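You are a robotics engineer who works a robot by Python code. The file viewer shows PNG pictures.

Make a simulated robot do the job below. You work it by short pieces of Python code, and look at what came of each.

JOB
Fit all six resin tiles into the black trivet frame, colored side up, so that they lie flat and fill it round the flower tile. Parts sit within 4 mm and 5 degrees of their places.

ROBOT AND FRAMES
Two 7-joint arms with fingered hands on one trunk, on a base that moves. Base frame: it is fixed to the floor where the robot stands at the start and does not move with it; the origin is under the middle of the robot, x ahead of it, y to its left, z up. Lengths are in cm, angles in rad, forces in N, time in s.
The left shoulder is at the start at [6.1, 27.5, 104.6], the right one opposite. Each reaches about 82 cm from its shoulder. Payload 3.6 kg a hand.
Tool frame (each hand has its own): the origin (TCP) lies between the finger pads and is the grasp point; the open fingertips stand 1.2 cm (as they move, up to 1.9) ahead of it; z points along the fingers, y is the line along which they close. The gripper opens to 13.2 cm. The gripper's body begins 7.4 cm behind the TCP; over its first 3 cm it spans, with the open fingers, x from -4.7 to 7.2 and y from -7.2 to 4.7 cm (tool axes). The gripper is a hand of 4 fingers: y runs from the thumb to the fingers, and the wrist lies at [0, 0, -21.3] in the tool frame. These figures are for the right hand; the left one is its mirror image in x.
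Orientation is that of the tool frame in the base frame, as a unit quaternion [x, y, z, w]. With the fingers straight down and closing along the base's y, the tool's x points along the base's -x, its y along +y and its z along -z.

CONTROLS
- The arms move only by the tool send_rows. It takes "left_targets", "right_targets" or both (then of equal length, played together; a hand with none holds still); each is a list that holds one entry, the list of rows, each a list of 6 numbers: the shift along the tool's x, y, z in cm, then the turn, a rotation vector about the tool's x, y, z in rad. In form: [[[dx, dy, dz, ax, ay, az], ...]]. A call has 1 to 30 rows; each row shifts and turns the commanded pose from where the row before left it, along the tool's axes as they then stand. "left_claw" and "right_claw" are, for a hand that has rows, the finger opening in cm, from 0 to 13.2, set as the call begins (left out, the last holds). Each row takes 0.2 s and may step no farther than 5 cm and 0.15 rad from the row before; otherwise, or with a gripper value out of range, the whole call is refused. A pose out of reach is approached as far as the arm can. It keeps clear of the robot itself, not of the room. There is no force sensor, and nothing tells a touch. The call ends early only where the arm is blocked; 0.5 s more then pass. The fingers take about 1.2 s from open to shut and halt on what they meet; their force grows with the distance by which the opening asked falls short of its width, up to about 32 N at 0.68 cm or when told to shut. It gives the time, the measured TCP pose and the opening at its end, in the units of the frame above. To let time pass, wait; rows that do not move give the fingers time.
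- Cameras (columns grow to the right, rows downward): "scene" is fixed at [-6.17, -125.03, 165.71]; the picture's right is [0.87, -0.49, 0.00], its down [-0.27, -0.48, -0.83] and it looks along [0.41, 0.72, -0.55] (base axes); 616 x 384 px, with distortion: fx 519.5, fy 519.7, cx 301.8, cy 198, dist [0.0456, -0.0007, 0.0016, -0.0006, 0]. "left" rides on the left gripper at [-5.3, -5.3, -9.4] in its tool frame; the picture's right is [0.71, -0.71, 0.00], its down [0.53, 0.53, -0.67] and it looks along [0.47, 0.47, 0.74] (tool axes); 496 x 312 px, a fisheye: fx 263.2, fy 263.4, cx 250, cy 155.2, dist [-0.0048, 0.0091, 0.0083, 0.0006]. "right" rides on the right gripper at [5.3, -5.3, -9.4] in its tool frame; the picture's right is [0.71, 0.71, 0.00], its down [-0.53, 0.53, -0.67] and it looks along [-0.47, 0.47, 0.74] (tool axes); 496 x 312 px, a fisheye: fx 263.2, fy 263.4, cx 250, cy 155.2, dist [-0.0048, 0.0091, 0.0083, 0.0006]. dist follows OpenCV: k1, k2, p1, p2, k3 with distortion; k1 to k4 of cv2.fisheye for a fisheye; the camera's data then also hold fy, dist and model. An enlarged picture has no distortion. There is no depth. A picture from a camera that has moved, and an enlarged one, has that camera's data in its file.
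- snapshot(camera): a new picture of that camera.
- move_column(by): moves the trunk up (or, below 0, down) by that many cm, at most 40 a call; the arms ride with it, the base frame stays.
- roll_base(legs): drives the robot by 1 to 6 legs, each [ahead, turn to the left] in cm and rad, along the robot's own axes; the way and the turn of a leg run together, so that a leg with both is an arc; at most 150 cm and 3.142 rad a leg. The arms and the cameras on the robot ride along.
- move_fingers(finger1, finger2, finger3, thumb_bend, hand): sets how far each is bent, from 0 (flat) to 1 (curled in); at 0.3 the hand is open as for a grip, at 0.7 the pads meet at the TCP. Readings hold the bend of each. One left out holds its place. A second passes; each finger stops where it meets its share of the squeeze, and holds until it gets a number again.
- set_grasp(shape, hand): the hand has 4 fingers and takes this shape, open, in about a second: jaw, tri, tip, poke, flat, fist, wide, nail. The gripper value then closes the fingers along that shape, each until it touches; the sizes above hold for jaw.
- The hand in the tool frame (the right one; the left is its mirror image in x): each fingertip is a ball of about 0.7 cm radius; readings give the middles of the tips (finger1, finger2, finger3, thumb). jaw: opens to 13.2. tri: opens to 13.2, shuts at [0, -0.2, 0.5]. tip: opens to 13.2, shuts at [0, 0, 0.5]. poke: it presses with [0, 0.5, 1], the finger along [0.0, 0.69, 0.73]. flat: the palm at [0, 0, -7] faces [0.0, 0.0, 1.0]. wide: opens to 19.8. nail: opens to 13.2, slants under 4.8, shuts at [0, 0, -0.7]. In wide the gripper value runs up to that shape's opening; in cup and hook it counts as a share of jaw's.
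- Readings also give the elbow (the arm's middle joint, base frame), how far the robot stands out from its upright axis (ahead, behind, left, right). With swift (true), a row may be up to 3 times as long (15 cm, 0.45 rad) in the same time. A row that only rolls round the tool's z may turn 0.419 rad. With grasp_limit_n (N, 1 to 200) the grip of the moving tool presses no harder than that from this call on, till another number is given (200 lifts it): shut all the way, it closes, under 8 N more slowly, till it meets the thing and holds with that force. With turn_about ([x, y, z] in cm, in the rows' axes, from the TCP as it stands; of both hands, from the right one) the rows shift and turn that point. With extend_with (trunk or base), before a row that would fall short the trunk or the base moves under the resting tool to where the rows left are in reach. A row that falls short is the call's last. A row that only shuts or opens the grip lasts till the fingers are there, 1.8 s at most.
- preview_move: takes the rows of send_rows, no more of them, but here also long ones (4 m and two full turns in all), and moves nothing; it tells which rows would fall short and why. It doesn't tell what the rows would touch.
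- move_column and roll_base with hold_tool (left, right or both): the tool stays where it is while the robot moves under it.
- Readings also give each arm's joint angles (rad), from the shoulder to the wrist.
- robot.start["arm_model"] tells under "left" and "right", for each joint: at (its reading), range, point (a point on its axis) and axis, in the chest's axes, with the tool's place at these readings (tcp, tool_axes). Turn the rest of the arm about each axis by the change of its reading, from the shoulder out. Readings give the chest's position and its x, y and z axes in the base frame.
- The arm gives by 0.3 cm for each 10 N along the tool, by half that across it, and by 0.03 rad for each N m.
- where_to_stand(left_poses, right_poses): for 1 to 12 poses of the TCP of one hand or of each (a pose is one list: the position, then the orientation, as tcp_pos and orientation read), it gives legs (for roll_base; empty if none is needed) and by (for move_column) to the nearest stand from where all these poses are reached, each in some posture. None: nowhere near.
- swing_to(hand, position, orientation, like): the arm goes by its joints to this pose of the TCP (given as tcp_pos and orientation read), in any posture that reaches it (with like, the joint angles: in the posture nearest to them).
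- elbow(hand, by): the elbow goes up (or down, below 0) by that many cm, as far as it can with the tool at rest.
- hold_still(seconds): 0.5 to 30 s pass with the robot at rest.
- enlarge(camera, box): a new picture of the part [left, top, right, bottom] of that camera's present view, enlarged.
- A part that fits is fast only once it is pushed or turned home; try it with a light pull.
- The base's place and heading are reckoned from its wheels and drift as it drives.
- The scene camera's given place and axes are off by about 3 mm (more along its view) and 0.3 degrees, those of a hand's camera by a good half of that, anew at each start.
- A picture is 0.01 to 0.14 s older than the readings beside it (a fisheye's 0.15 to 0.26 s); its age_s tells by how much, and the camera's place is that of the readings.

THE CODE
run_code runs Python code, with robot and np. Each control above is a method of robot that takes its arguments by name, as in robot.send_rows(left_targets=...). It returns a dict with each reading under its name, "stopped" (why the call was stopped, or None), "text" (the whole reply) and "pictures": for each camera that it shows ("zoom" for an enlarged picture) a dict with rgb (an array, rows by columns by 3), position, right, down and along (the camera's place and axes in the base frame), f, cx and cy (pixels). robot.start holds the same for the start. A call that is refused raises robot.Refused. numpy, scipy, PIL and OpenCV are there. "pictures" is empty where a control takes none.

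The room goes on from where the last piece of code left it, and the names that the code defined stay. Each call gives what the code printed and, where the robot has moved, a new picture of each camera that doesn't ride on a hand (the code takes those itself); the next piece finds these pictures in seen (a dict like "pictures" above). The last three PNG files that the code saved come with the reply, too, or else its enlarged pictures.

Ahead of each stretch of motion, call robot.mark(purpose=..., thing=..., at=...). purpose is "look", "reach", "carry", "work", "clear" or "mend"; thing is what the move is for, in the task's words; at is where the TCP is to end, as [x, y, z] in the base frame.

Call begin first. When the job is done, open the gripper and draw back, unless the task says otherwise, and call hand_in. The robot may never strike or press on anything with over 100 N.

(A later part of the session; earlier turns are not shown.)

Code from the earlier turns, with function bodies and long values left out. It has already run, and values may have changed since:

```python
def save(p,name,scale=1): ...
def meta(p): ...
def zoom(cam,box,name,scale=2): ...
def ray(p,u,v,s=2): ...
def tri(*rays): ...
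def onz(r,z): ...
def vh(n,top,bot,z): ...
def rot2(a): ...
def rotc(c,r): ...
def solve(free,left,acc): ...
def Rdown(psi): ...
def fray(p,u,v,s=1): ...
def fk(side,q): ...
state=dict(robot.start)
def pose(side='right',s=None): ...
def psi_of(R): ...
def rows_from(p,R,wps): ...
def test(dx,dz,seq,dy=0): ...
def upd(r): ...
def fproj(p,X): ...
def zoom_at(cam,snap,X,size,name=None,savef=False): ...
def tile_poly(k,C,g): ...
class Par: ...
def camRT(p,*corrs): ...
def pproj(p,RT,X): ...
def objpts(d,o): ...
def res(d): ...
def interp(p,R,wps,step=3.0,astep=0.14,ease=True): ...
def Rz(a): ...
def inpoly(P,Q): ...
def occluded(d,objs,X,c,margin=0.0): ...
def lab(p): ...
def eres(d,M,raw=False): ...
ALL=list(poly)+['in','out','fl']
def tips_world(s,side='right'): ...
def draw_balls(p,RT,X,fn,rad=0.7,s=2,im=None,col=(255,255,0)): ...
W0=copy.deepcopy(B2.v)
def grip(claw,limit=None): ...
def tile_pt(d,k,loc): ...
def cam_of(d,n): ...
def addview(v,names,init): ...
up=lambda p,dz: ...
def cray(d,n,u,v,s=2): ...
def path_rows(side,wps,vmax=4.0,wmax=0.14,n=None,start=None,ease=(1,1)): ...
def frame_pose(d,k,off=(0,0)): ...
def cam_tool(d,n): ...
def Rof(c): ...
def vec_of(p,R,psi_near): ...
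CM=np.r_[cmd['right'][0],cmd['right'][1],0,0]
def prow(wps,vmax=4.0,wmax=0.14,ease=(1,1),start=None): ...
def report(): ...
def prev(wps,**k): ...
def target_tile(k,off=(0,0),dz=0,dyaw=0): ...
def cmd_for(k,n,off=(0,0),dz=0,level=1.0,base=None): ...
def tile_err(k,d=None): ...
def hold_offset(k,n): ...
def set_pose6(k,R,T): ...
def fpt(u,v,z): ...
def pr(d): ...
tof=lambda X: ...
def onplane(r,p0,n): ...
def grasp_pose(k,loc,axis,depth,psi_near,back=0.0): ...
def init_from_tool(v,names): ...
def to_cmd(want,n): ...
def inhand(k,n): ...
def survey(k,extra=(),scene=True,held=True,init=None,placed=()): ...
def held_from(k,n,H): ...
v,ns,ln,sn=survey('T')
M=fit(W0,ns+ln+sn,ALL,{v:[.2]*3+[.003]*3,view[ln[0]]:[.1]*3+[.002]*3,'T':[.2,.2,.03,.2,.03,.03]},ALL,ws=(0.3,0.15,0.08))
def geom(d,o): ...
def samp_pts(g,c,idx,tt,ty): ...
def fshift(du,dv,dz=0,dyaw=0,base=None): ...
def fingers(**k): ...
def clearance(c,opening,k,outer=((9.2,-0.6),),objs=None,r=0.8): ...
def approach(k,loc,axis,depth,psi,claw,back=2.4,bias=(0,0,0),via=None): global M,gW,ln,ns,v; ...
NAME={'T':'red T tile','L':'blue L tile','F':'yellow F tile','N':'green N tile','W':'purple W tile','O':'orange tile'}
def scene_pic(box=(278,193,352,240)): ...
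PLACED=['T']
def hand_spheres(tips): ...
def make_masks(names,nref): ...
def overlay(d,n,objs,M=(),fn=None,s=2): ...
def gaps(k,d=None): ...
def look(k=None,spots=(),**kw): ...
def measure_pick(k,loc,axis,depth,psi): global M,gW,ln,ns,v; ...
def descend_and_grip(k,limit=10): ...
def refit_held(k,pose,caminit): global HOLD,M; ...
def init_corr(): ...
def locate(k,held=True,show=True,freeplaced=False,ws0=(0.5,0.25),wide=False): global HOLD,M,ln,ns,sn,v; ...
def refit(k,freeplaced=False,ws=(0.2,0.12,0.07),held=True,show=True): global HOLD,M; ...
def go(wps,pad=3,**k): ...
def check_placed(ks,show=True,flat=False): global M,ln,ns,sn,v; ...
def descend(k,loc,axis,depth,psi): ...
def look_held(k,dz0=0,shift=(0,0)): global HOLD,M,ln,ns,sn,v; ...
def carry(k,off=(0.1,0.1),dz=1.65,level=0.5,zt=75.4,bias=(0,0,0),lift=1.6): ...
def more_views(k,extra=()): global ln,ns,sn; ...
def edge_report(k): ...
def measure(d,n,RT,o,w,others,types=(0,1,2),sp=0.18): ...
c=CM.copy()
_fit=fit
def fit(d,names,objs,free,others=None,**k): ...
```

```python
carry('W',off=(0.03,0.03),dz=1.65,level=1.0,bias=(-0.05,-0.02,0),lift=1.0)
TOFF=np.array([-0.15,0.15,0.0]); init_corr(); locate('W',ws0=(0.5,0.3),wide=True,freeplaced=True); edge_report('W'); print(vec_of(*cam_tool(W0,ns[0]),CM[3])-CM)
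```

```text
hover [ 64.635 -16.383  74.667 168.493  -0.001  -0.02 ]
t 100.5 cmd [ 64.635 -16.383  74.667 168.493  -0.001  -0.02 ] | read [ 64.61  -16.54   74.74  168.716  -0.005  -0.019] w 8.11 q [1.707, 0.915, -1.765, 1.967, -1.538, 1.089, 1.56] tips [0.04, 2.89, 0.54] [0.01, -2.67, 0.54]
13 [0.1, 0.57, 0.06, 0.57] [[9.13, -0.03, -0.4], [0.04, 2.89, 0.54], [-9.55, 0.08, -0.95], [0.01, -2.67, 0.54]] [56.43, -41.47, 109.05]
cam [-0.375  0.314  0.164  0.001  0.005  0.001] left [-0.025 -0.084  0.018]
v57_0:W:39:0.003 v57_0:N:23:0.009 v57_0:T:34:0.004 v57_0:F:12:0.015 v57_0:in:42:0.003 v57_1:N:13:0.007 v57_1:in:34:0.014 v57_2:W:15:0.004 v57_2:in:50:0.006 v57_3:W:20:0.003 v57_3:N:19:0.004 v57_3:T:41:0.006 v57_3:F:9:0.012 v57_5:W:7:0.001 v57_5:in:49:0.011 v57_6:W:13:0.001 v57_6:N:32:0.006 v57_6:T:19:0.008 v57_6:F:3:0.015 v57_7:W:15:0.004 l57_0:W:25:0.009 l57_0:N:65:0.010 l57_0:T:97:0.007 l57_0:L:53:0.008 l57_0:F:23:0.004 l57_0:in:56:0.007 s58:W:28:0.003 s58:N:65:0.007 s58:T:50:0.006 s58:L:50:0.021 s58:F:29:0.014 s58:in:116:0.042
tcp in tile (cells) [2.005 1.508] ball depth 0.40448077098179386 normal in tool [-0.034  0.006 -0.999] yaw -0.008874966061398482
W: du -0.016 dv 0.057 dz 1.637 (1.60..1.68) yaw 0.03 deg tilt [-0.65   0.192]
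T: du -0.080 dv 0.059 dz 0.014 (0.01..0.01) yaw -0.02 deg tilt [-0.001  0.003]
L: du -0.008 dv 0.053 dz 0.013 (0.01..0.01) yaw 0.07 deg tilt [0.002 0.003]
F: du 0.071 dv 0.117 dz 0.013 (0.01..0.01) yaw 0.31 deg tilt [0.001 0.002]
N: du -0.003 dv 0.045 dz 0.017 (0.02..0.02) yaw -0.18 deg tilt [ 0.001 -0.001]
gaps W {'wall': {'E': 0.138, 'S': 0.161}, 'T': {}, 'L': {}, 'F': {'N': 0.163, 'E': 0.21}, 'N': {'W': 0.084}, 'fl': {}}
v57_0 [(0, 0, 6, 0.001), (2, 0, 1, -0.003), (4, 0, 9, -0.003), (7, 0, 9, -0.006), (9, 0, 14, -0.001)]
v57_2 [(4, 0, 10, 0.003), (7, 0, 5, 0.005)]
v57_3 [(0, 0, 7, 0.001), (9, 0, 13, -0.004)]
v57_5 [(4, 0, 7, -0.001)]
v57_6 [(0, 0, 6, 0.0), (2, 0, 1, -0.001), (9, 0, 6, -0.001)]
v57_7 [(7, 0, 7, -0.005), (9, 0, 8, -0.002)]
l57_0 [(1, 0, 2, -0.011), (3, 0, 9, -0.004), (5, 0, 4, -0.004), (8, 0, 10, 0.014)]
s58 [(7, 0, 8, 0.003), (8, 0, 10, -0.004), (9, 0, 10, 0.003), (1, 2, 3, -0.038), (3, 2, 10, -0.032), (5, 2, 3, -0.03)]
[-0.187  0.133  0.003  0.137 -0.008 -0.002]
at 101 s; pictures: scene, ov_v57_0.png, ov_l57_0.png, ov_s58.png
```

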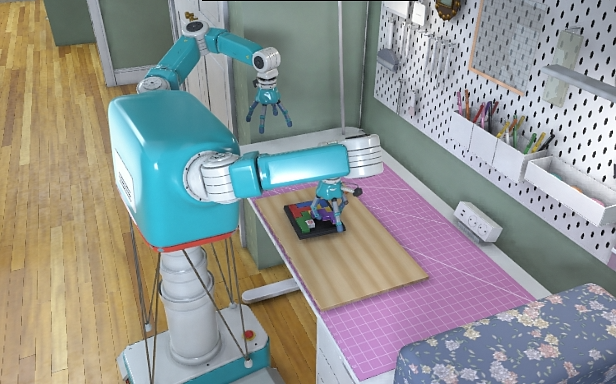

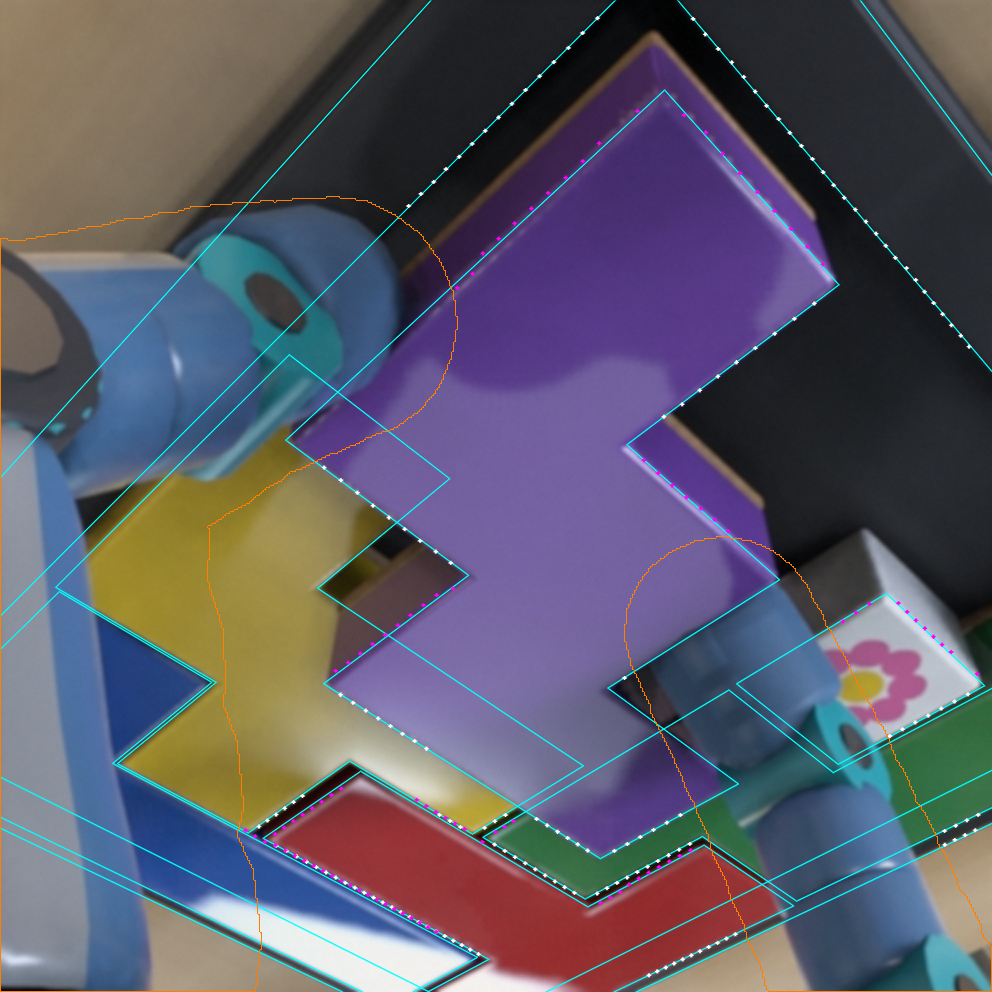

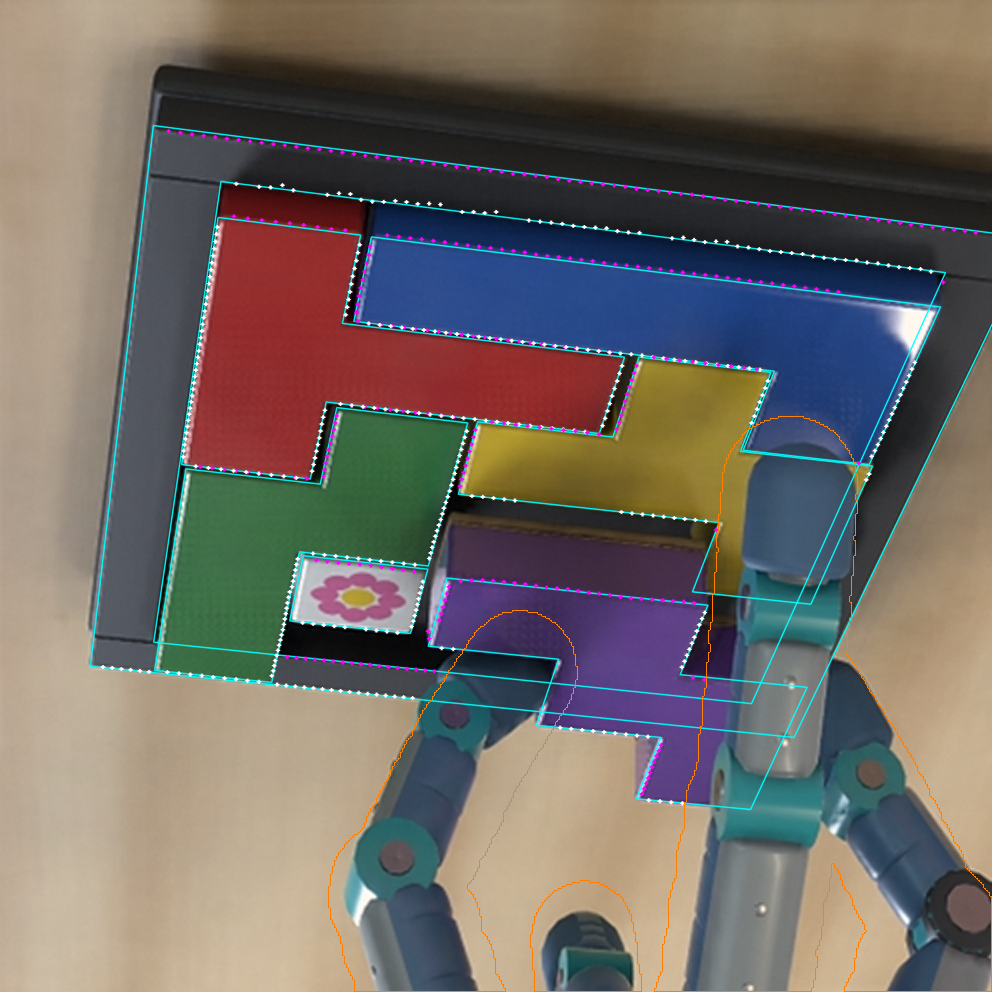

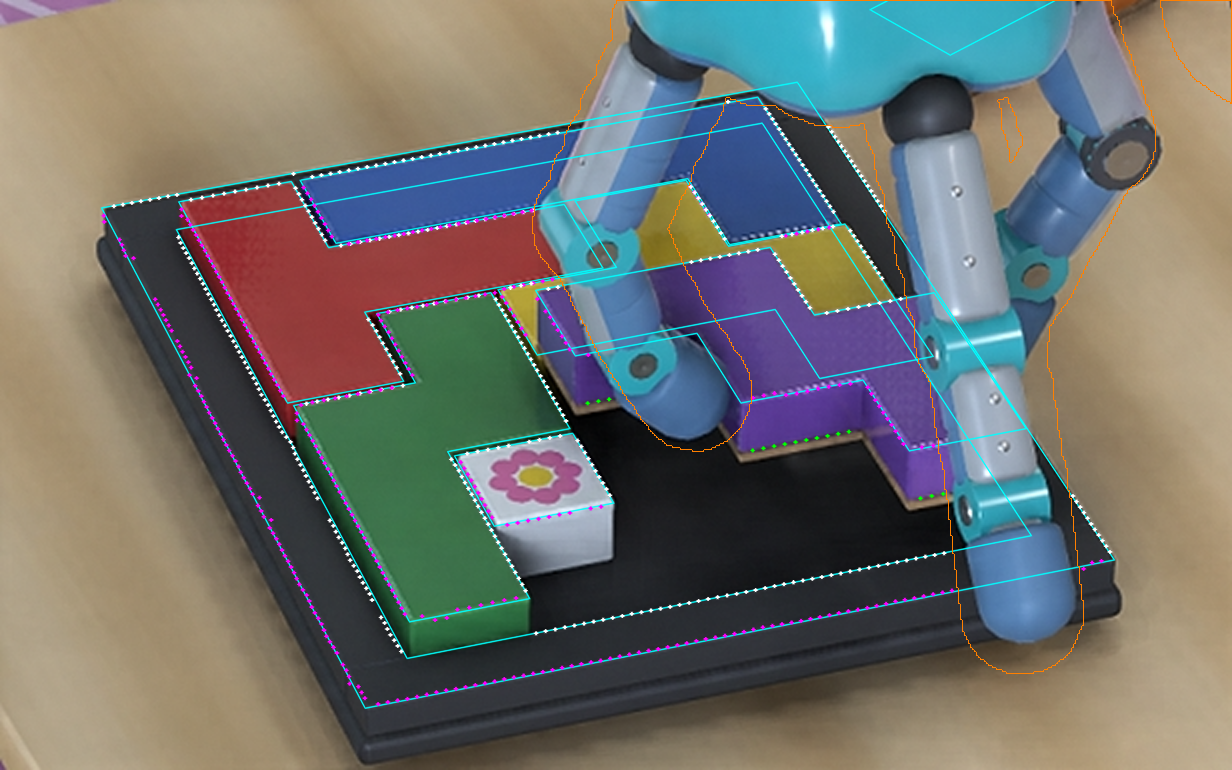

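```python
import inspect
c1=cmd_for('W',ns[0],off=(0.03,0.05),dz=1.45,level=1.0)
c2=cmd_for('W',ns[0],off=(0.03,0.05),dz=1.1,level=1.0)
c3=cmd_for('W',ns[0],off=(0.03,0.08),dz=0.8,level=1.0)
print(CM,c1,c2,c3)
robot.mark(purpose='carry',thing=NAME['W'],at=[*map(float,c3[:2]),73.5])
go([c1,c2,c3],vmax=0.25)
print(state['right_bend'],state['right_gripper_width'])
locate('W',freeplaced=True,ws0=(0.25,0.15))
```

```text
[ 64.635 -16.383  74.667 168.493  -0.001  -0.02 ] [ 64.678 -16.401  74.477 168.466   0.002  -0.032] [ 64.678 -16.401  74.127 168.466   0.002  -0.032] [ 64.684 -16.372  73.827 168.466   0.002  -0.032]
t 102.4 cmd [ 64.684 -16.372  73.827 168.466   0.002  -0.032] | read [ 64.72  -16.22   73.81  168.716  -0.001  -0.027] w 8.16 q [1.689, 0.906, -1.768, 1.957, -1.559, 1.073, 1.564] tips [0.04, 2.89, 0.54] [0.01, -2.67, 0.54]
[0.09, 0.57, 0.06, 0.57] 8.16
cam [-0.582  0.294 -0.115  0.007  0.017 -0.001] left [-0.006 -0.088 -0.011]
v59_0:W:42:0.004 v59_0:N:23:0.004 v59_0:T:12:0.004 v59_0:F:26:0.001 v59_0:in:42:0.012 v59_1:N:7:0.017 v59_1:in:31:0.042 v59_2:W:14:0.002 v59_2:in:47:0.014 v59_3:W:21:0.004 v59_3:N:19:0.003 v59_3:T:20:0.009 v59_3:F:16:0.005 v59_5:W:4:0.001 v59_5:in:44:0.032 v59_6:W:15:0.004 v59_6:N:26:0.003 v59_6:T:10:0.006 v59_6:F:4:0.002 v59_7:W:14:0.009 l59_0:W:25:0.033 l59_0:N:65:0.009 l59_0:T:97:0.007 l59_0:L:42:0.013 l59_0:F:2:0.009 l59_0:in:61:0.007 s60:W:28:0.020 s60:N:65:0.006 s60:T:51:0.003 s60:L:42:0.018 s60:F:36:0.003 s60:in:117:0.018
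tcp in tile (cells) [2.049 1.475] ball depth 0.2636052389379144 normal in tool [-0.025  0.002 -1.   ] yaw -0.1120355475495245
W: du 0.132 dv 0.258 dz 0.774 (0.76..0.79) yaw 0.70 deg tilt [-0.255  0.214]
T: du -0.043 dv 0.059 dz 0.014 (0.01..0.01) yaw -0.01 deg tilt [-0.002  0.003]
L: du 0.021 dv 0.064 dz 0.014 (0.01..0.01) yaw 0.06 deg tilt [0.003 0.008]
F: du 0.109 dv 0.133 dz 0.013 (0.01..0.01) yaw 0.07 deg tilt [0.001 0.002]
N: du 0.027 dv 0.044 dz 0.019 (0.02..0.02) yaw -0.27 deg tilt [-0.  0.]
gaps W {'wall': {'E': -0.057, 'S': 0.379}, 'T': {}, 'L': {}, 'F': {'N': -0.044, 'E': 0.103}, 'N': {'W': 0.162}, 'fl': {}}
at 102 s; pictures: scene, ov_v59_0.png, ov_l59_0.png, ov_s60.png
```

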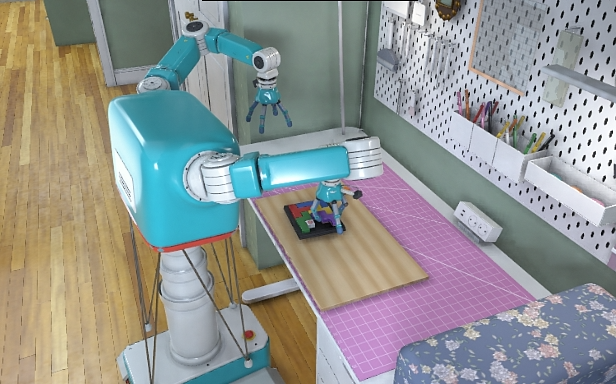

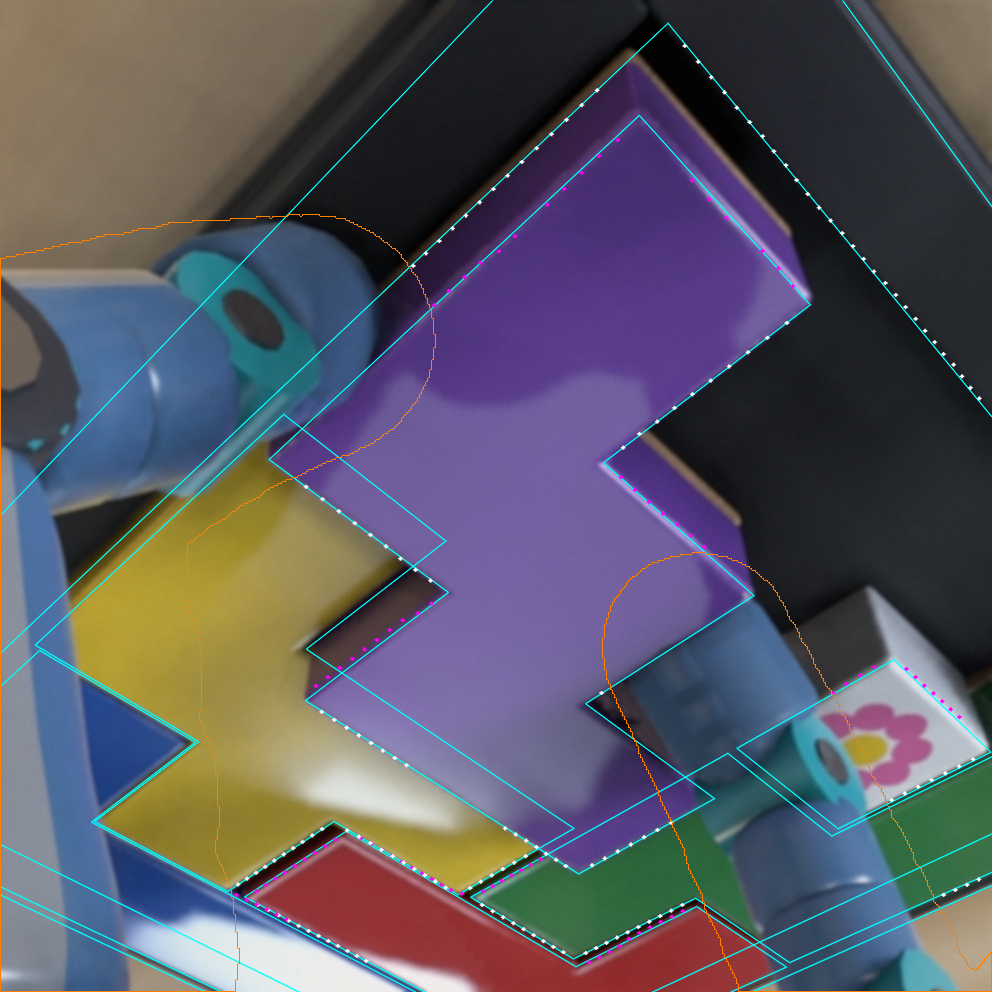

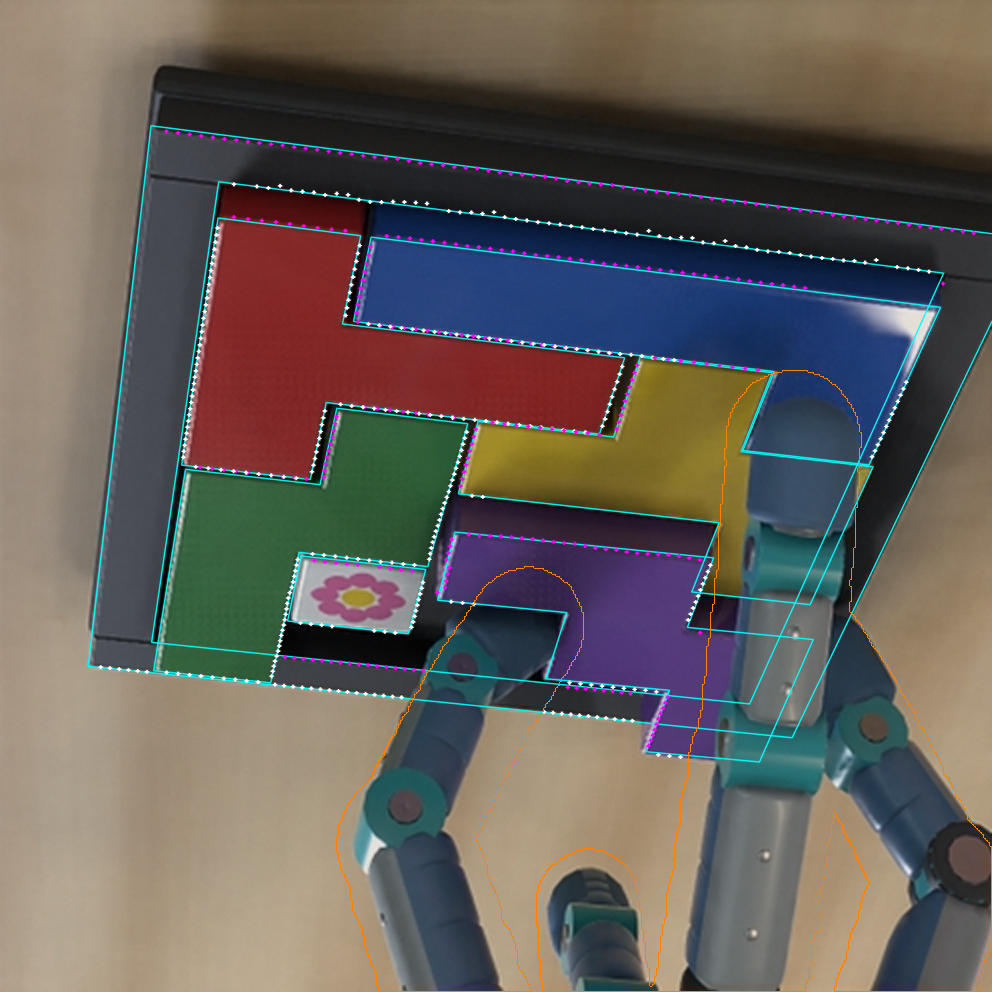

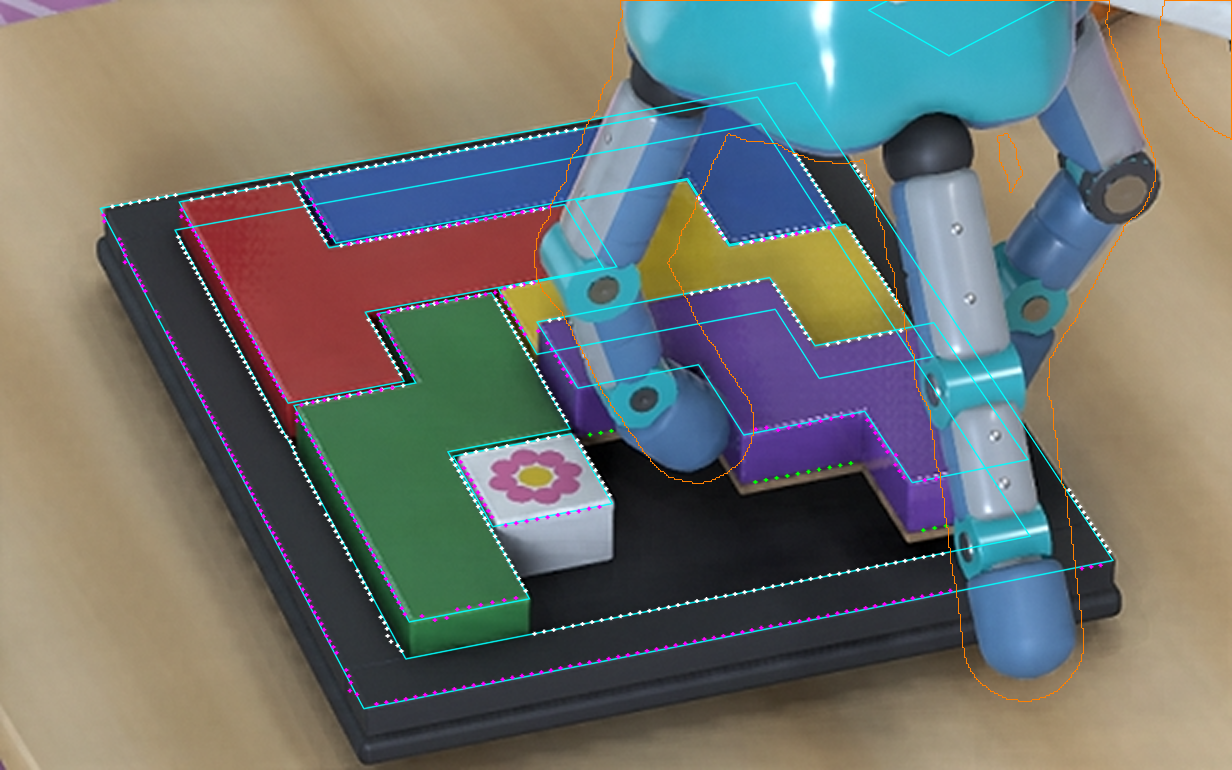

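```python
more_views('W')
refit('W',True,ws=(0.25,0.15,0.08),show=False); gaps('W'); edge_report('W')
print(ns,ln)
for n in ns[-3:]: overlay(W0,n,ALL,M)
```

```text
cam [-0.589  0.309 -0.114  0.008  0.018 -0.001] left [-0.039 -0.076 -0.005]
v59_0:W:41:0.003 v59_0:N:23:0.007 v59_0:T:12:0.005 v59_0:F:26:0.002 v59_0:in:41:0.011 v59_1:N:8:0.021 v59_1:in:31:0.039 v59_2:W:14:0.001 v59_2:in:46:0.016 v59_3:W:21:0.003 v59_3:N:19:0.006 v59_3:T:21:0.007 v59_3:F:16:0.005 v59_5:W:4:0.002 v59_5:in:45:0.029 v59_6:W:15:0.004 v59_6:N:26:0.005 v59_6:T:10:0.006 v59_6:F:4:0.003 v59_7:W:14:0.007 v59_z0:W:20:0.006 v59_z0:N:19:0.005 v59_z0:T:13:0.007 v59_z0:F:16:0.002 v59_z3:W:11:0.007 v59_z5:W:10:0.006 v59_z5:in:33:0.019 v59_z7:W:9:0.004 v59_z7:in:3:0.013 v59_z9:W:16:0.009 v59_z9:T:10:0.010 v59_z9:F:12:0.003 l59_0:W:25:0.023 l59_0:N:65:0.010 l59_0:T:97:0.006 l59_0:L:42:0.005 l59_0:F:2:0.011 l59_0:in:60:0.008 l59_z:W:25:0.021 l59_z:N:48:0.018 l59_z:T:49:0.007 l59_z:L:43:0.003 l59_z:F:5:0.007 s60:W:28:0.025 s60:N:65:0.004 s60:T:52:0.003 s60:L:46:0.023 s60:F:37:0.007 s60:in:120:0.015
tcp in tile (cells) [2.045 1.476] ball depth 0.2745054977993914 normal in tool [-0.026  0.001 -1.   ] yaw -0.12598801402229753
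W: du 0.140 dv 0.258 dz 0.788 (0.77..0.81) yaw 0.73 deg tilt [-0.377  0.223]
T: du -0.039 dv 0.058 dz 0.015 (0.01..0.02) yaw 0.02 deg tilt [-0.004  0.005]
L: du 0.017 dv 0.060 dz 0.015 (0.01..0.02) yaw 0.20 deg tilt [0.004 0.013]
F: du 0.109 dv 0.137 dz 0.013 (0.01..0.01) yaw 0.11 deg tilt [0.    0.004]
N: du 0.032 dv 0.039 dz 0.020 (0.02..0.02) yaw -0.28 deg tilt [-0.002  0.002]
gaps W {'wall': {'E': -0.066, 'S': 0.376}, 'T': {}, 'L': {}, 'F': {'N': -0.037, 'E': 0.099}, 'N': {'W': 0.163}, 'fl': {}}
v59_0 [(0, 0, 6, 0.007), (2, 0, 1, 0.004), (4, 0, 10, -0.0), (7, 0, 9, 0.001), (9, 0, 15, -0.004)]
v59_2 [(4, 0, 10, 0.0), (7, 0, 4, -0.001)]
v59_3 [(0, 0, 7, 0.001), (9, 0, 14, -0.006)]
v59_5 [(4, 0, 4, -0.002)]
v59_6 [(0, 0, 7, 0.005), (2, 0, 1, 0.008), (9, 0, 7, -0.001)]
v59_7 [(7, 0, 7, 0.003), (9, 0, 7, -0.009)]
v59_z0 [(0, 0, 7, 0.005), (9, 0, 13, -0.007)]
v59_z3 [(0, 0, 3, -0.003), (2, 0, 1, 0.001), (4, 0, 5, 0.007), (9, 0, 2, -0.008)]
v59_z5 [(4, 0, 10, 0.006)]
v59_z7 [(7, 0, 9, 0.002)]
v59_z9 [(7, 0, 8, 0.004), (9, 0, 8, -0.01)]
l59_0 [(1, 0, 3, 0.005), (3, 0, 8, -0.027), (5, 0, 4, -0.024), (8, 0, 10, 0.022)]
l59_z [(1, 0, 3, 0.006), (3, 0, 8, -0.025), (5, 0, 4, -0.021), (8, 0, 10, 0.024)]
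s60 [(7, 0, 9, 0.038), (8, 0, 10, 0.016), (9, 0, 9, 0.025), (1, 2, 3, -0.045), (3, 2, 10, -0.055), (5, 2, 4, -0.065)]
['v59_0', 'v59_1', 'v59_2', 'v59_3', 'v59_4', 'v59_5', 'v59_6', 'v59_7', 'v59_z0', 'v59_z3', 'v59_z5', 'v59_z7', 'v59_z9'] ['l59_0', 'l59_z']
at 102 s; pictures: ov_v59_z5.png, ov_v59_z7.png, ov_v59_z9.png
```

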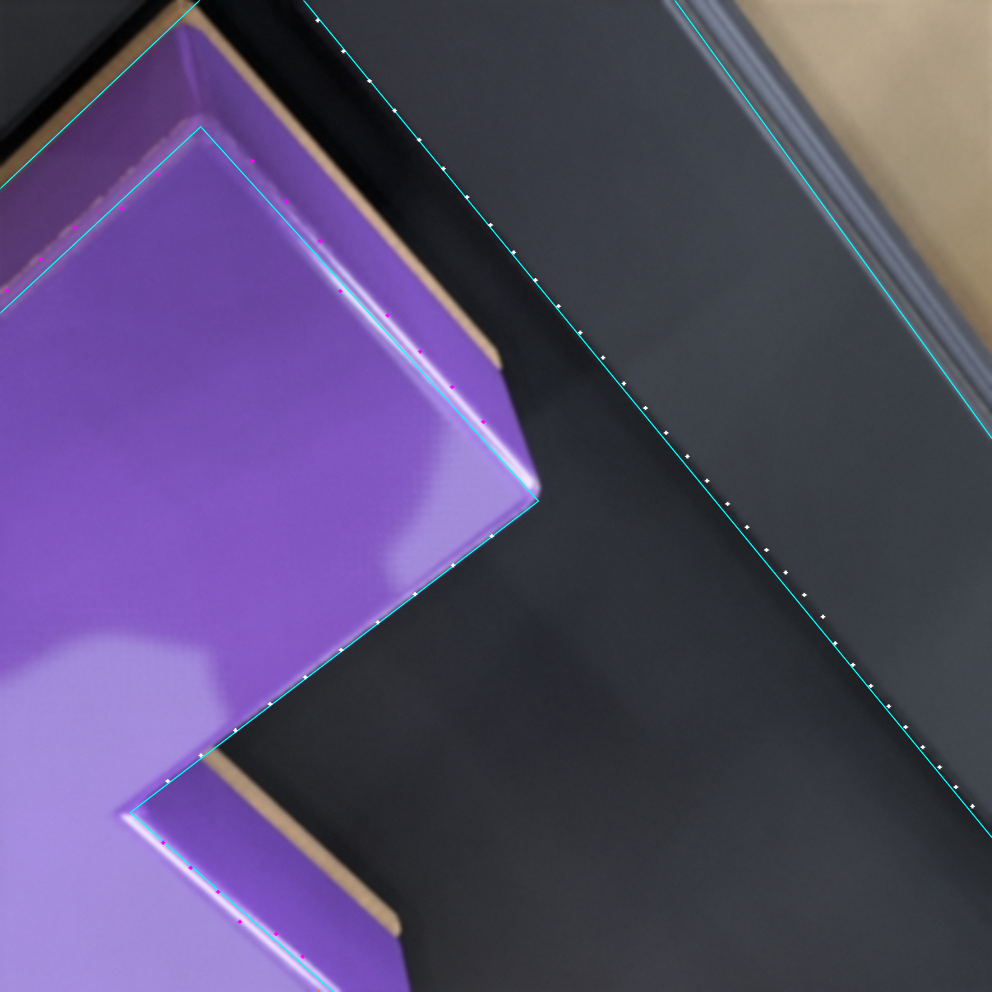

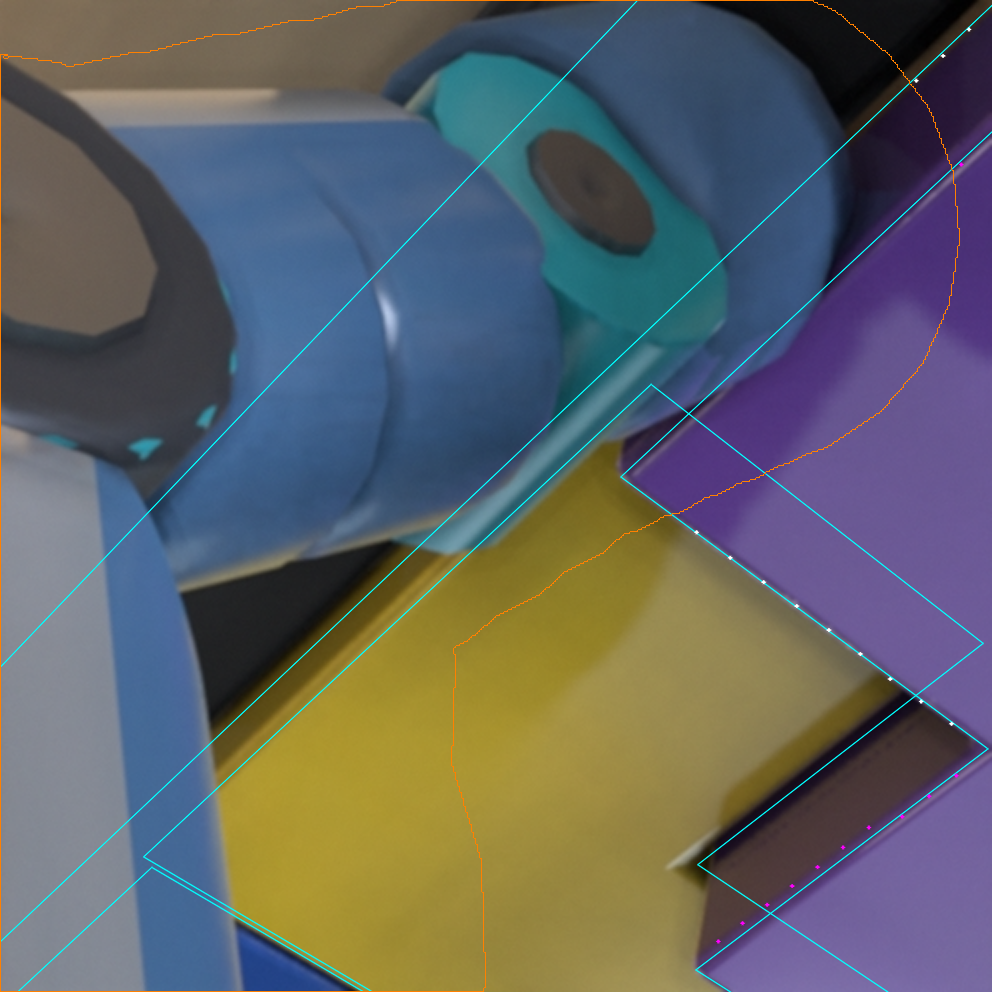

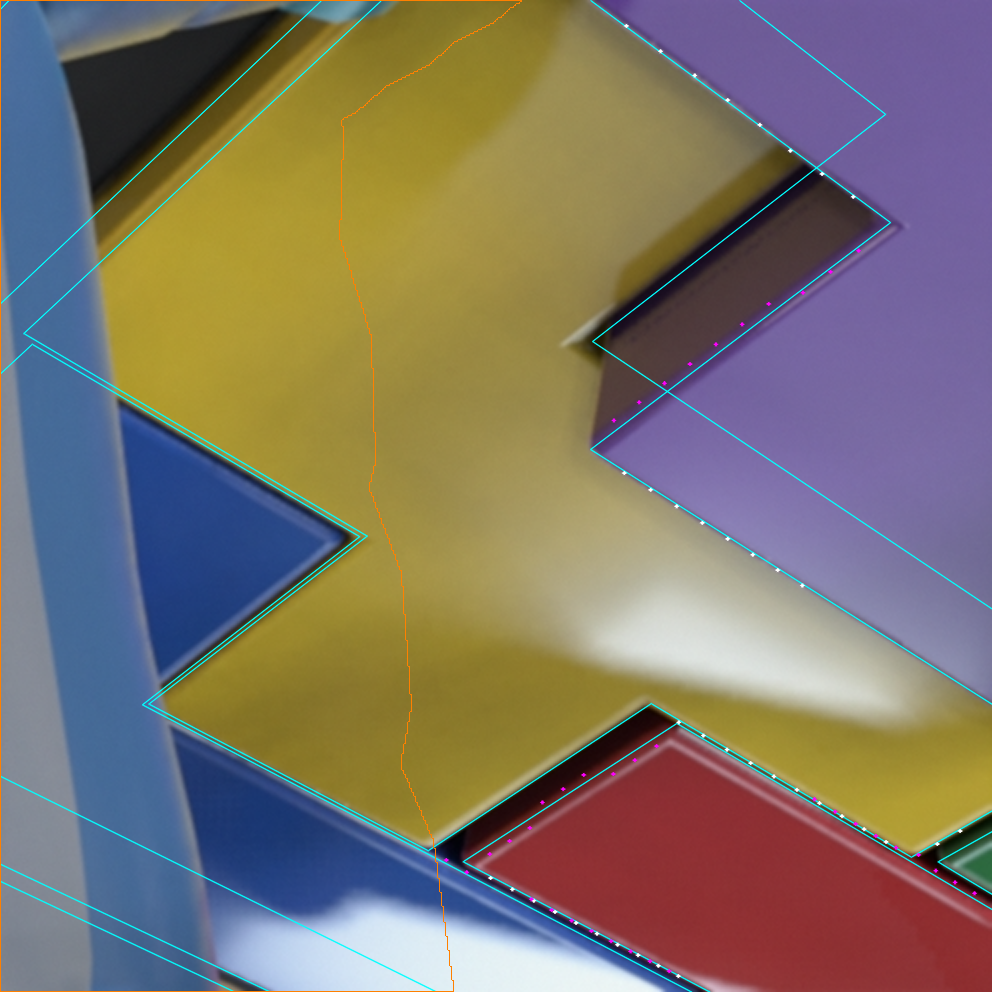

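```python
print(M[0].keys(), geom(W0,'in')[0])
```

```text
dict_keys(['n', 'o', 'I', 'T', 'ty', 'q', 'n2', 'sig', 'ppc']) [[-6.065  7.262]
 [ 6.065  7.262]
 [ 6.065 -7.262]
 [-6.065 -7.262]]
at 102 s; pictures: none, as the robot has not moved
```

```python
if '_measure0' not in globals(): _measure0=measure
SKIP=set()
def measure(d,n,RT,o,w,others,**kw):
    m=_measure0(d,n,RT,o,w,others,**kw)
    if not m: return m
    keep=np.ones(len(m['I']),bool)
    for (pre,oo,i) in SKIP:
        if n.startswith(pre) and oo==o: keep&=(m['I']!=i)
    if keep.all(): return m
    if keep.sum()==0: return None
    L=len(keep)
    return {k:(x[keep] if isinstance(x,np.ndarray) and x.ndim>0 and len(x)==L else x) for k,x in m.items()}
print({k:(np.shape(x)) for k,x in M[0].items()})
SKIP={('v','in',1)}
SAV={k:np.array(W0[k]) for k in W0}
for k,off in dict(T=(-0.07,0.07),L=(-0.01,0.05),F=(0.07,0.115),N=(0.0,0.05)).items():
    W0[k]=target_tile(k,off,0.012)[k]
W0[v]=W0['r57'].copy()
ST=[o for o in ALL if o!='W']
make_masks(ns,ns[0])
fit(W0,ns,ST,{v:[.2]*3+[.004]*3},ALL,ws=(0.3,0.2,0.12),verbose=True)
refit('W',True,ws=(0.25,0.15,0.08),show=False); gaps('W'); edge_report('W')
for n in ['v59_0','v59_z5','v59_z7']: overlay(W0,n,ALL,M)
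```

```text
{'n': (), 'o': (), 'I': (79,), 'T': (79,), 'ty': (79,), 'q': (79, 2), 'n2': (79, 2), 'sig': (79,), 'ppc': ()}
   r59 [-0.35   0.243  0.038  0.002  0.007  0.002] +- [0.018 0.015 0.013 0.001 0.001 0.   ]
   v59_0:N:36:0.009 v59_0:T:55:0.041 v59_0:L:6:0.056 v59_0:F:26:0.008 v59_0:in:28:0.005 v59_0:out:3:0.088 v59_0:fl:19:0.006 v59_1:N:21:0.037 v59_1:in:29:0.018 v59_1:out:4:0.026 v59_1:fl:18:0.005 v59_2:in:33:0.010 v59_2:out:15:0.050 v59_3:N:19:0.003 v59_3:T:56:0.045 v59_3:L:8:0.055 v59_3:F:16:0.007 v59_4:O:54:0.038 v59_5:N:18:0.053 v59_5:in:43:0.014 v59_5:fl:20:0.004 v59_6:N:41:0.010 v59_6:T:24:0.034 v59_6:F:4:0.008 v59_6:out:8:0.020 v59_6:fl:20:0.005 v59_z0:N:19:0.008 v59_z0:T:40:0.025 v59_z0:L:13:0.061 v59_z0:F:15:0.007 v59_z0:out:8:0.017 v59_z3:fl:15:0.003 v59_z5:in:32:0.013 v59_z9:T:28:0.032 v59_z9:L:9:0.048 v59_z9:F:12:0.009
cam [-0.34   0.255  0.039  0.003  0.006  0.002] left [-0.066 -0.067 -0.028]
v59_0:W:42:0.002 v59_0:N:23:0.008 v59_0:T:12:0.002 v59_0:F:26:0.005 v59_0:in:28:0.005 v59_1:N:8:0.007 v59_1:in:29:0.020 v59_2:W:15:0.002 v59_2:in:33:0.009 v59_3:W:22:0.002 v59_3:N:19:0.006 v59_3:T:20:0.007 v59_3:F:17:0.004 v59_5:W:4:0.003 v59_5:in:43:0.016 v59_6:W:15:0.002 v59_6:N:26:0.007 v59_6:T:9:0.002 v59_6:F:4:0.006 v59_7:W:14:0.003 v59_z0:W:20:0.002 v59_z0:N:19:0.003 v59_z0:T:12:0.003 v59_z0:F:16:0.002 v59_z3:W:11:0.003 v59_z5:W:10:0.003 v59_z5:in:32:0.012 v59_z7:W:9:0.004 v59_z9:W:16:0.005 v59_z9:T:10:0.011 v59_z9:F:12:0.003 l59_0:W:24:0.005 l59_0:N:65:0.013 l59_0:T:97:0.005 l59_0:L:42:0.006 l59_0:F:2:0.007 l59_0:in:59:0.008 l59_z:W:25:0.005 l59_z:N:49:0.013 l59_z:T:49:0.004 l59_z:L:43:0.003 l59_z:F:5:0.006 s60:W:29:0.008 s60:N:65:0.006 s60:T:51:0.005 s60:L:41:0.024 s60:F:34:0.017 s60:in:114:0.028
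tcp in tile (cells) [2.01  1.506] ball depth 0.3894047697525532 normal in tool [-0.033  0.005 -0.999] yaw -0.022701144131460183
W: du 0.071 dv 0.207 dz 0.790 (0.77..0.81) yaw 0.05 deg tilt [-0.281 -0.028]
T: du -0.055 dv 0.058 dz 0.013 (0.01..0.01) yaw 0.07 deg tilt [ 0.    -0.002]
L: du 0.002 dv 0.051 dz 0.013 (0.01..0.01) yaw 0.07 deg tilt [0.001 0.005]
F: du 0.074 dv 0.126 dz 0.013 (0.01..0.01) yaw 0.09 deg tilt [0.001 0.003]
N: du 0.014 dv 0.048 dz 0.016 (0.02..0.02) yaw -0.20 deg tilt [ 0.001 -0.001]
gaps W {'wall': {'E': 0.045, 'S': 0.318}, 'T': {}, 'L': {}, 'F': {'N': 0.032, 'E': 0.116}, 'N': {'W': 0.155}, 'fl': {}}
v59_0 [(0, 0, 7, 0.003), (2, 0, 1, 0.001), (4, 0, 10, -0.002), (7, 0, 9, 0.001), (9, 0, 15, 0.0)]
v59_2 [(4, 0, 10, -0.002), (7, 0, 5, -0.001)]
v59_3 [(0, 0, 7, -0.002), (9, 0, 15, -0.0)]
v59_5 [(4, 0, 4, -0.003)]
v59_6 [(0, 0, 7, 0.002), (2, 0, 1, 0.004), (9, 0, 7, 0.001)]
v59_7 [(7, 0, 7, 0.003), (9, 0, 7, -0.003)]
v59_z0 [(0, 0, 7, 0.002), (9, 0, 13, -0.003)]
v59_z3 [(0, 0, 3, -0.003), (2, 0, 1, -0.002), (4, 0, 5, 0.002), (9, 0, 2, -0.005)]
v59_z5 [(4, 0, 10, 0.003)]
v59_z7 [(7, 0, 9, 0.001)]
v59_z9 [(7, 0, 8, 0.004), (9, 0, 8, -0.003)]
l59_0 [(1, 0, 2, -0.002), (3, 0, 9, -0.008), (5, 0, 3, 0.002), (8, 0, 10, 0.004)]
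l59_z [(1, 0, 2, -0.001), (3, 0, 9, -0.006), (5, 0, 4, 0.005), (8, 0, 10, 0.005)]
s60 [(7, 0, 8, 0.009), (8, 0, 10, -0.005), (9, 0, 11, 0.009), (1, 2, 3, -0.035), (3, 2, 10, -0.03), (5, 2, 3, -0.032)]
at 102 s; pictures: ov_v59_0.png, ov_v59_z5.png, ov_v59_z7.png
```

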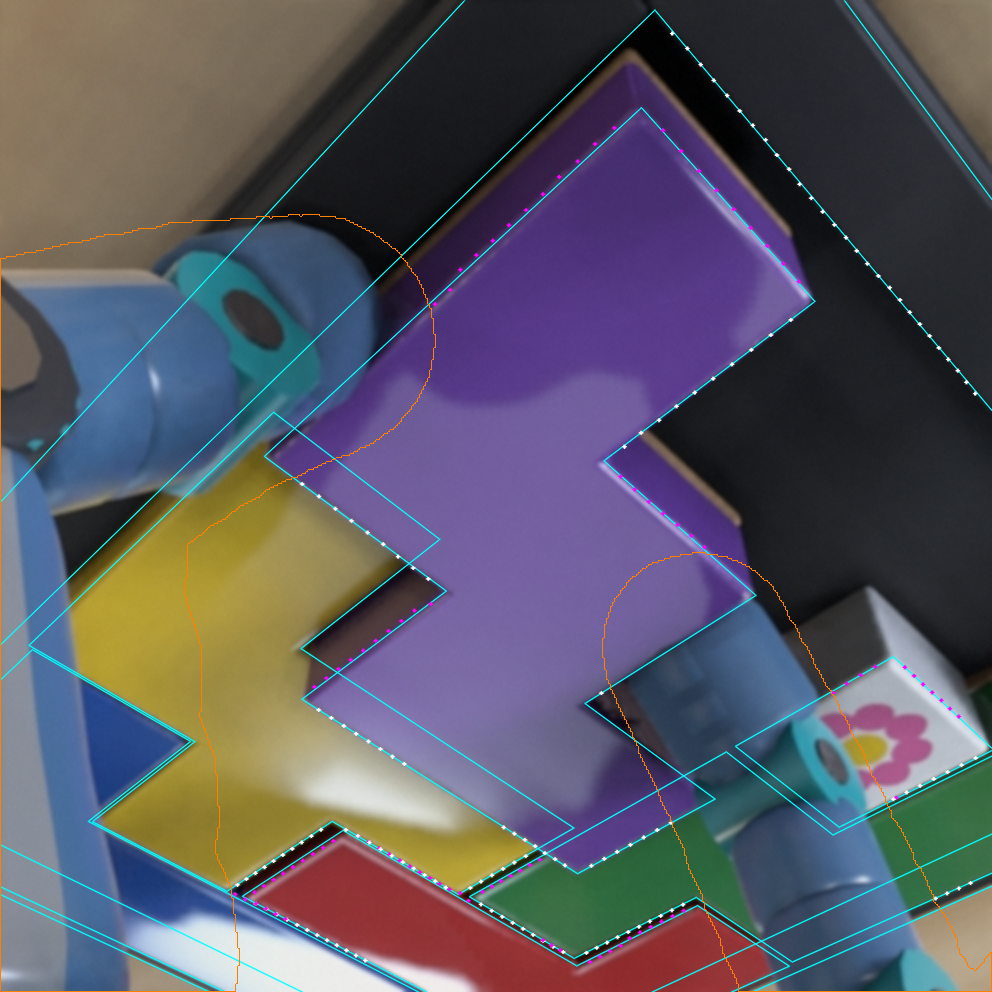

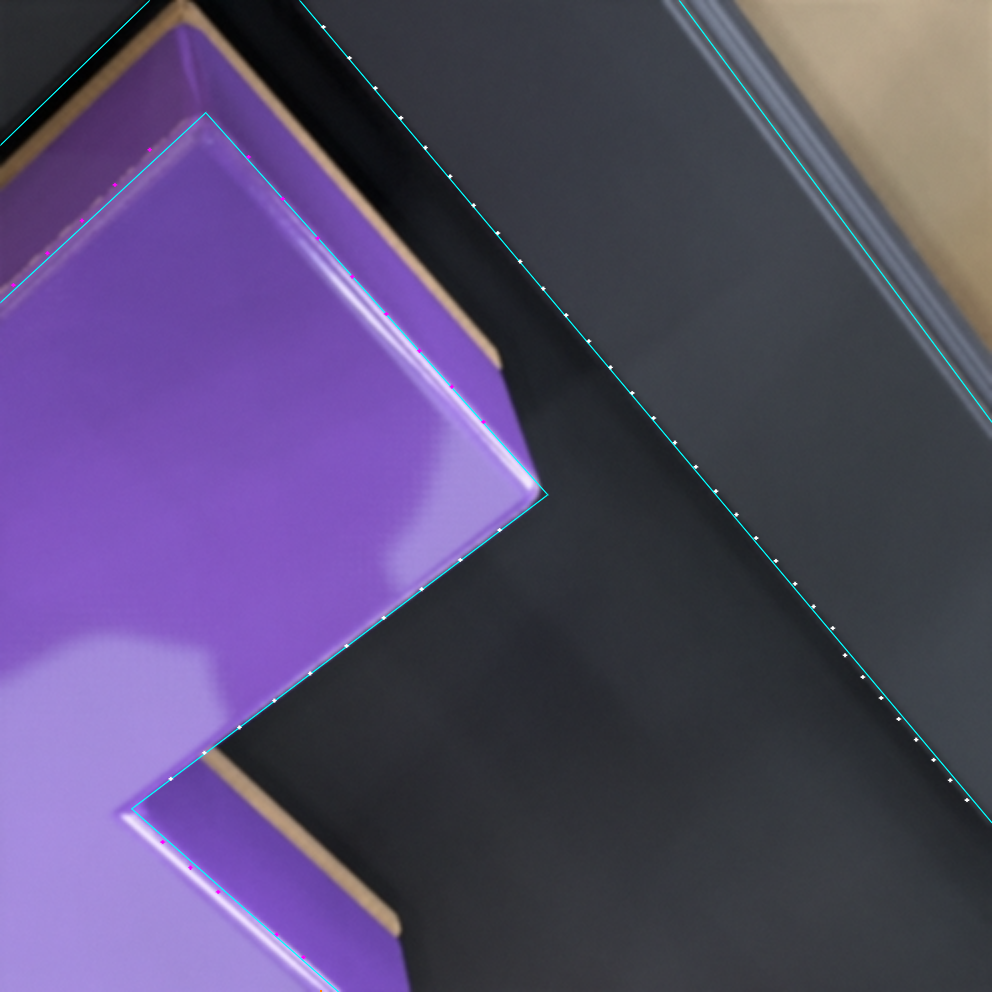

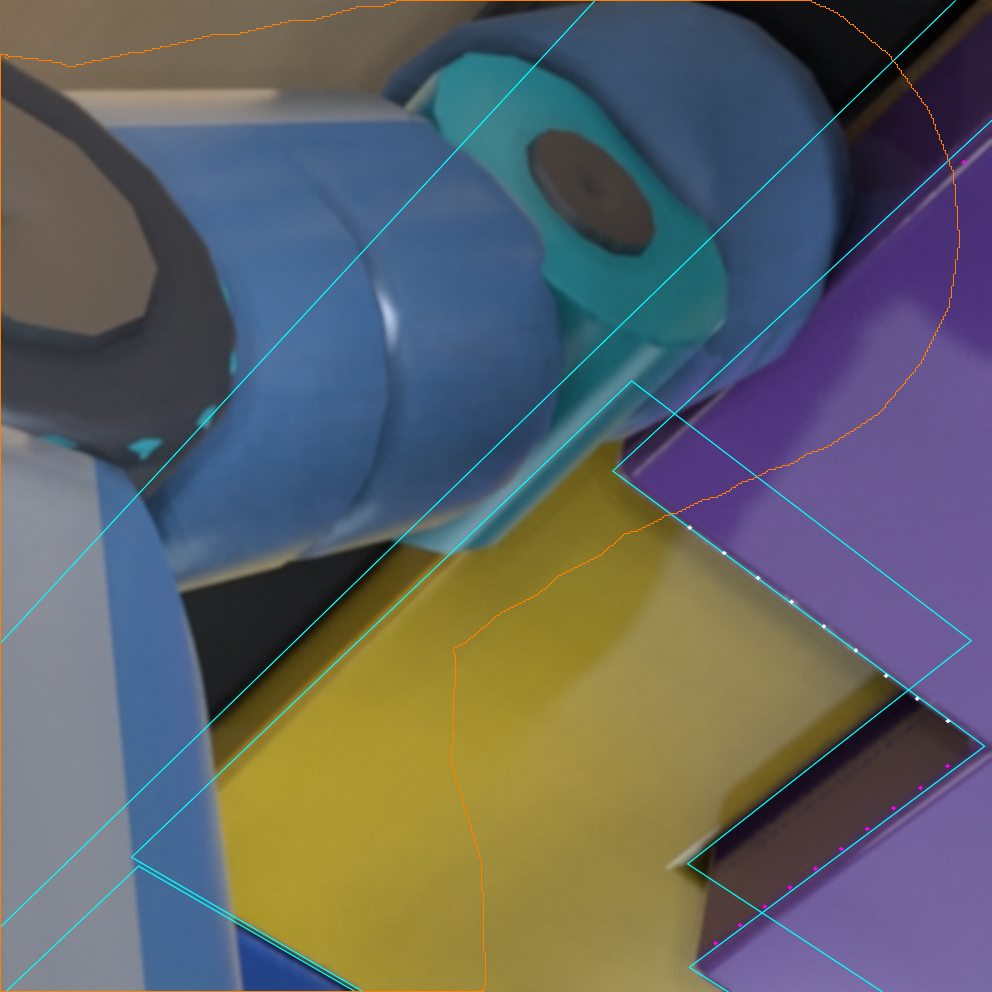

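```python
c1=fshift(-0.05,-0.04,-0.05); c2=fshift(-0.05,-0.04,-0.28)
go([c1,c2],vmax=0.2)
print(state['right_bend'],state['right_gripper_width'])
locate('W',freeplaced=True,ws0=(0.2,0.12))
```

```text
t 103.9 cmd [ 64.627 -16.401  73.547 168.466   0.002  -0.032] | read [ 64.59  -16.38   73.61  168.716  -0.001  -0.027] w 8.2 q [1.684, 0.906, -1.772, 1.962, -1.566, 1.07, 1.567] tips [0.04, 2.89, 0.54] [0.01, -2.67, 0.54]
[0.09, 0.57, 0.06, 0.57] 8.2
cam [-0.44   0.281  0.077  0.005  0.004 -0.001] left [-0.005 -0.082 -0.034]
v61_0:W:42:0.003 v61_0:N:24:0.006 v61_0:T:7:0.005 v61_0:F:25:0.007 v61_0:in:26:0.005 v61_1:N:7:0.004 v61_1:in:30:0.015 v61_2:W:15:0.002 v61_2:in:29:0.006 v61_3:W:23:0.002 v61_3:N:22:0.001 v61_3:T:14:0.006 v61_3:F:21:0.002 v61_5:W:5:0.002 v61_5:in:44:0.015 v61_6:W:15:0.002 v61_6:N:28:0.005 v61_6:T:7:0.002 v61_6:F:6:0.006 v61_7:W:10:0.002 l61_0:W:26:0.008 l61_0:N:65:0.012 l61_0:T:97:0.003 l61_0:L:40:0.012 l61_0:F:15:0.004 l61_0:in:56:0.007 s62:W:28:0.012 s62:N:65:0.006 s62:T:52:0.002 s62:L:39:0.016 s62:F:33:0.015 s62:in:116:0.021
tcp in tile (cells) [2.013 1.505] ball depth 0.3767113559809116 normal in tool [-0.029  0.006 -1.   ] yaw 0.06474254349829778
W: du -0.036 dv 0.087 dz 0.563 (0.55..0.58) yaw -0.02 deg tilt [-0.102 -0.171]
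T: du -0.040 dv 0.055 dz 0.013 (0.01..0.01) yaw 0.06 deg tilt [ 0.002 -0.003]
L: du 0.016 dv 0.066 dz 0.014 (0.01..0.02) yaw 0.06 deg tilt [0.002 0.01 ]
F: du 0.091 dv 0.125 dz 0.014 (0.01..0.01) yaw 0.17 deg tilt [0.001 0.005]
N: du 0.026 dv 0.051 dz 0.017 (0.02..0.02) yaw -0.21 deg tilt [ 0.001 -0.002]
gaps W {'wall': {'E': 0.151, 'S': 0.2}, 'T': {}, 'L': {}, 'F': {'N': 0.136, 'E': 0.235}, 'N': {'W': 0.044}, 'fl': {}}
at 104 s; pictures: scene, ov_v61_0.png, ov_l61_0.png, ov_s62.png
```

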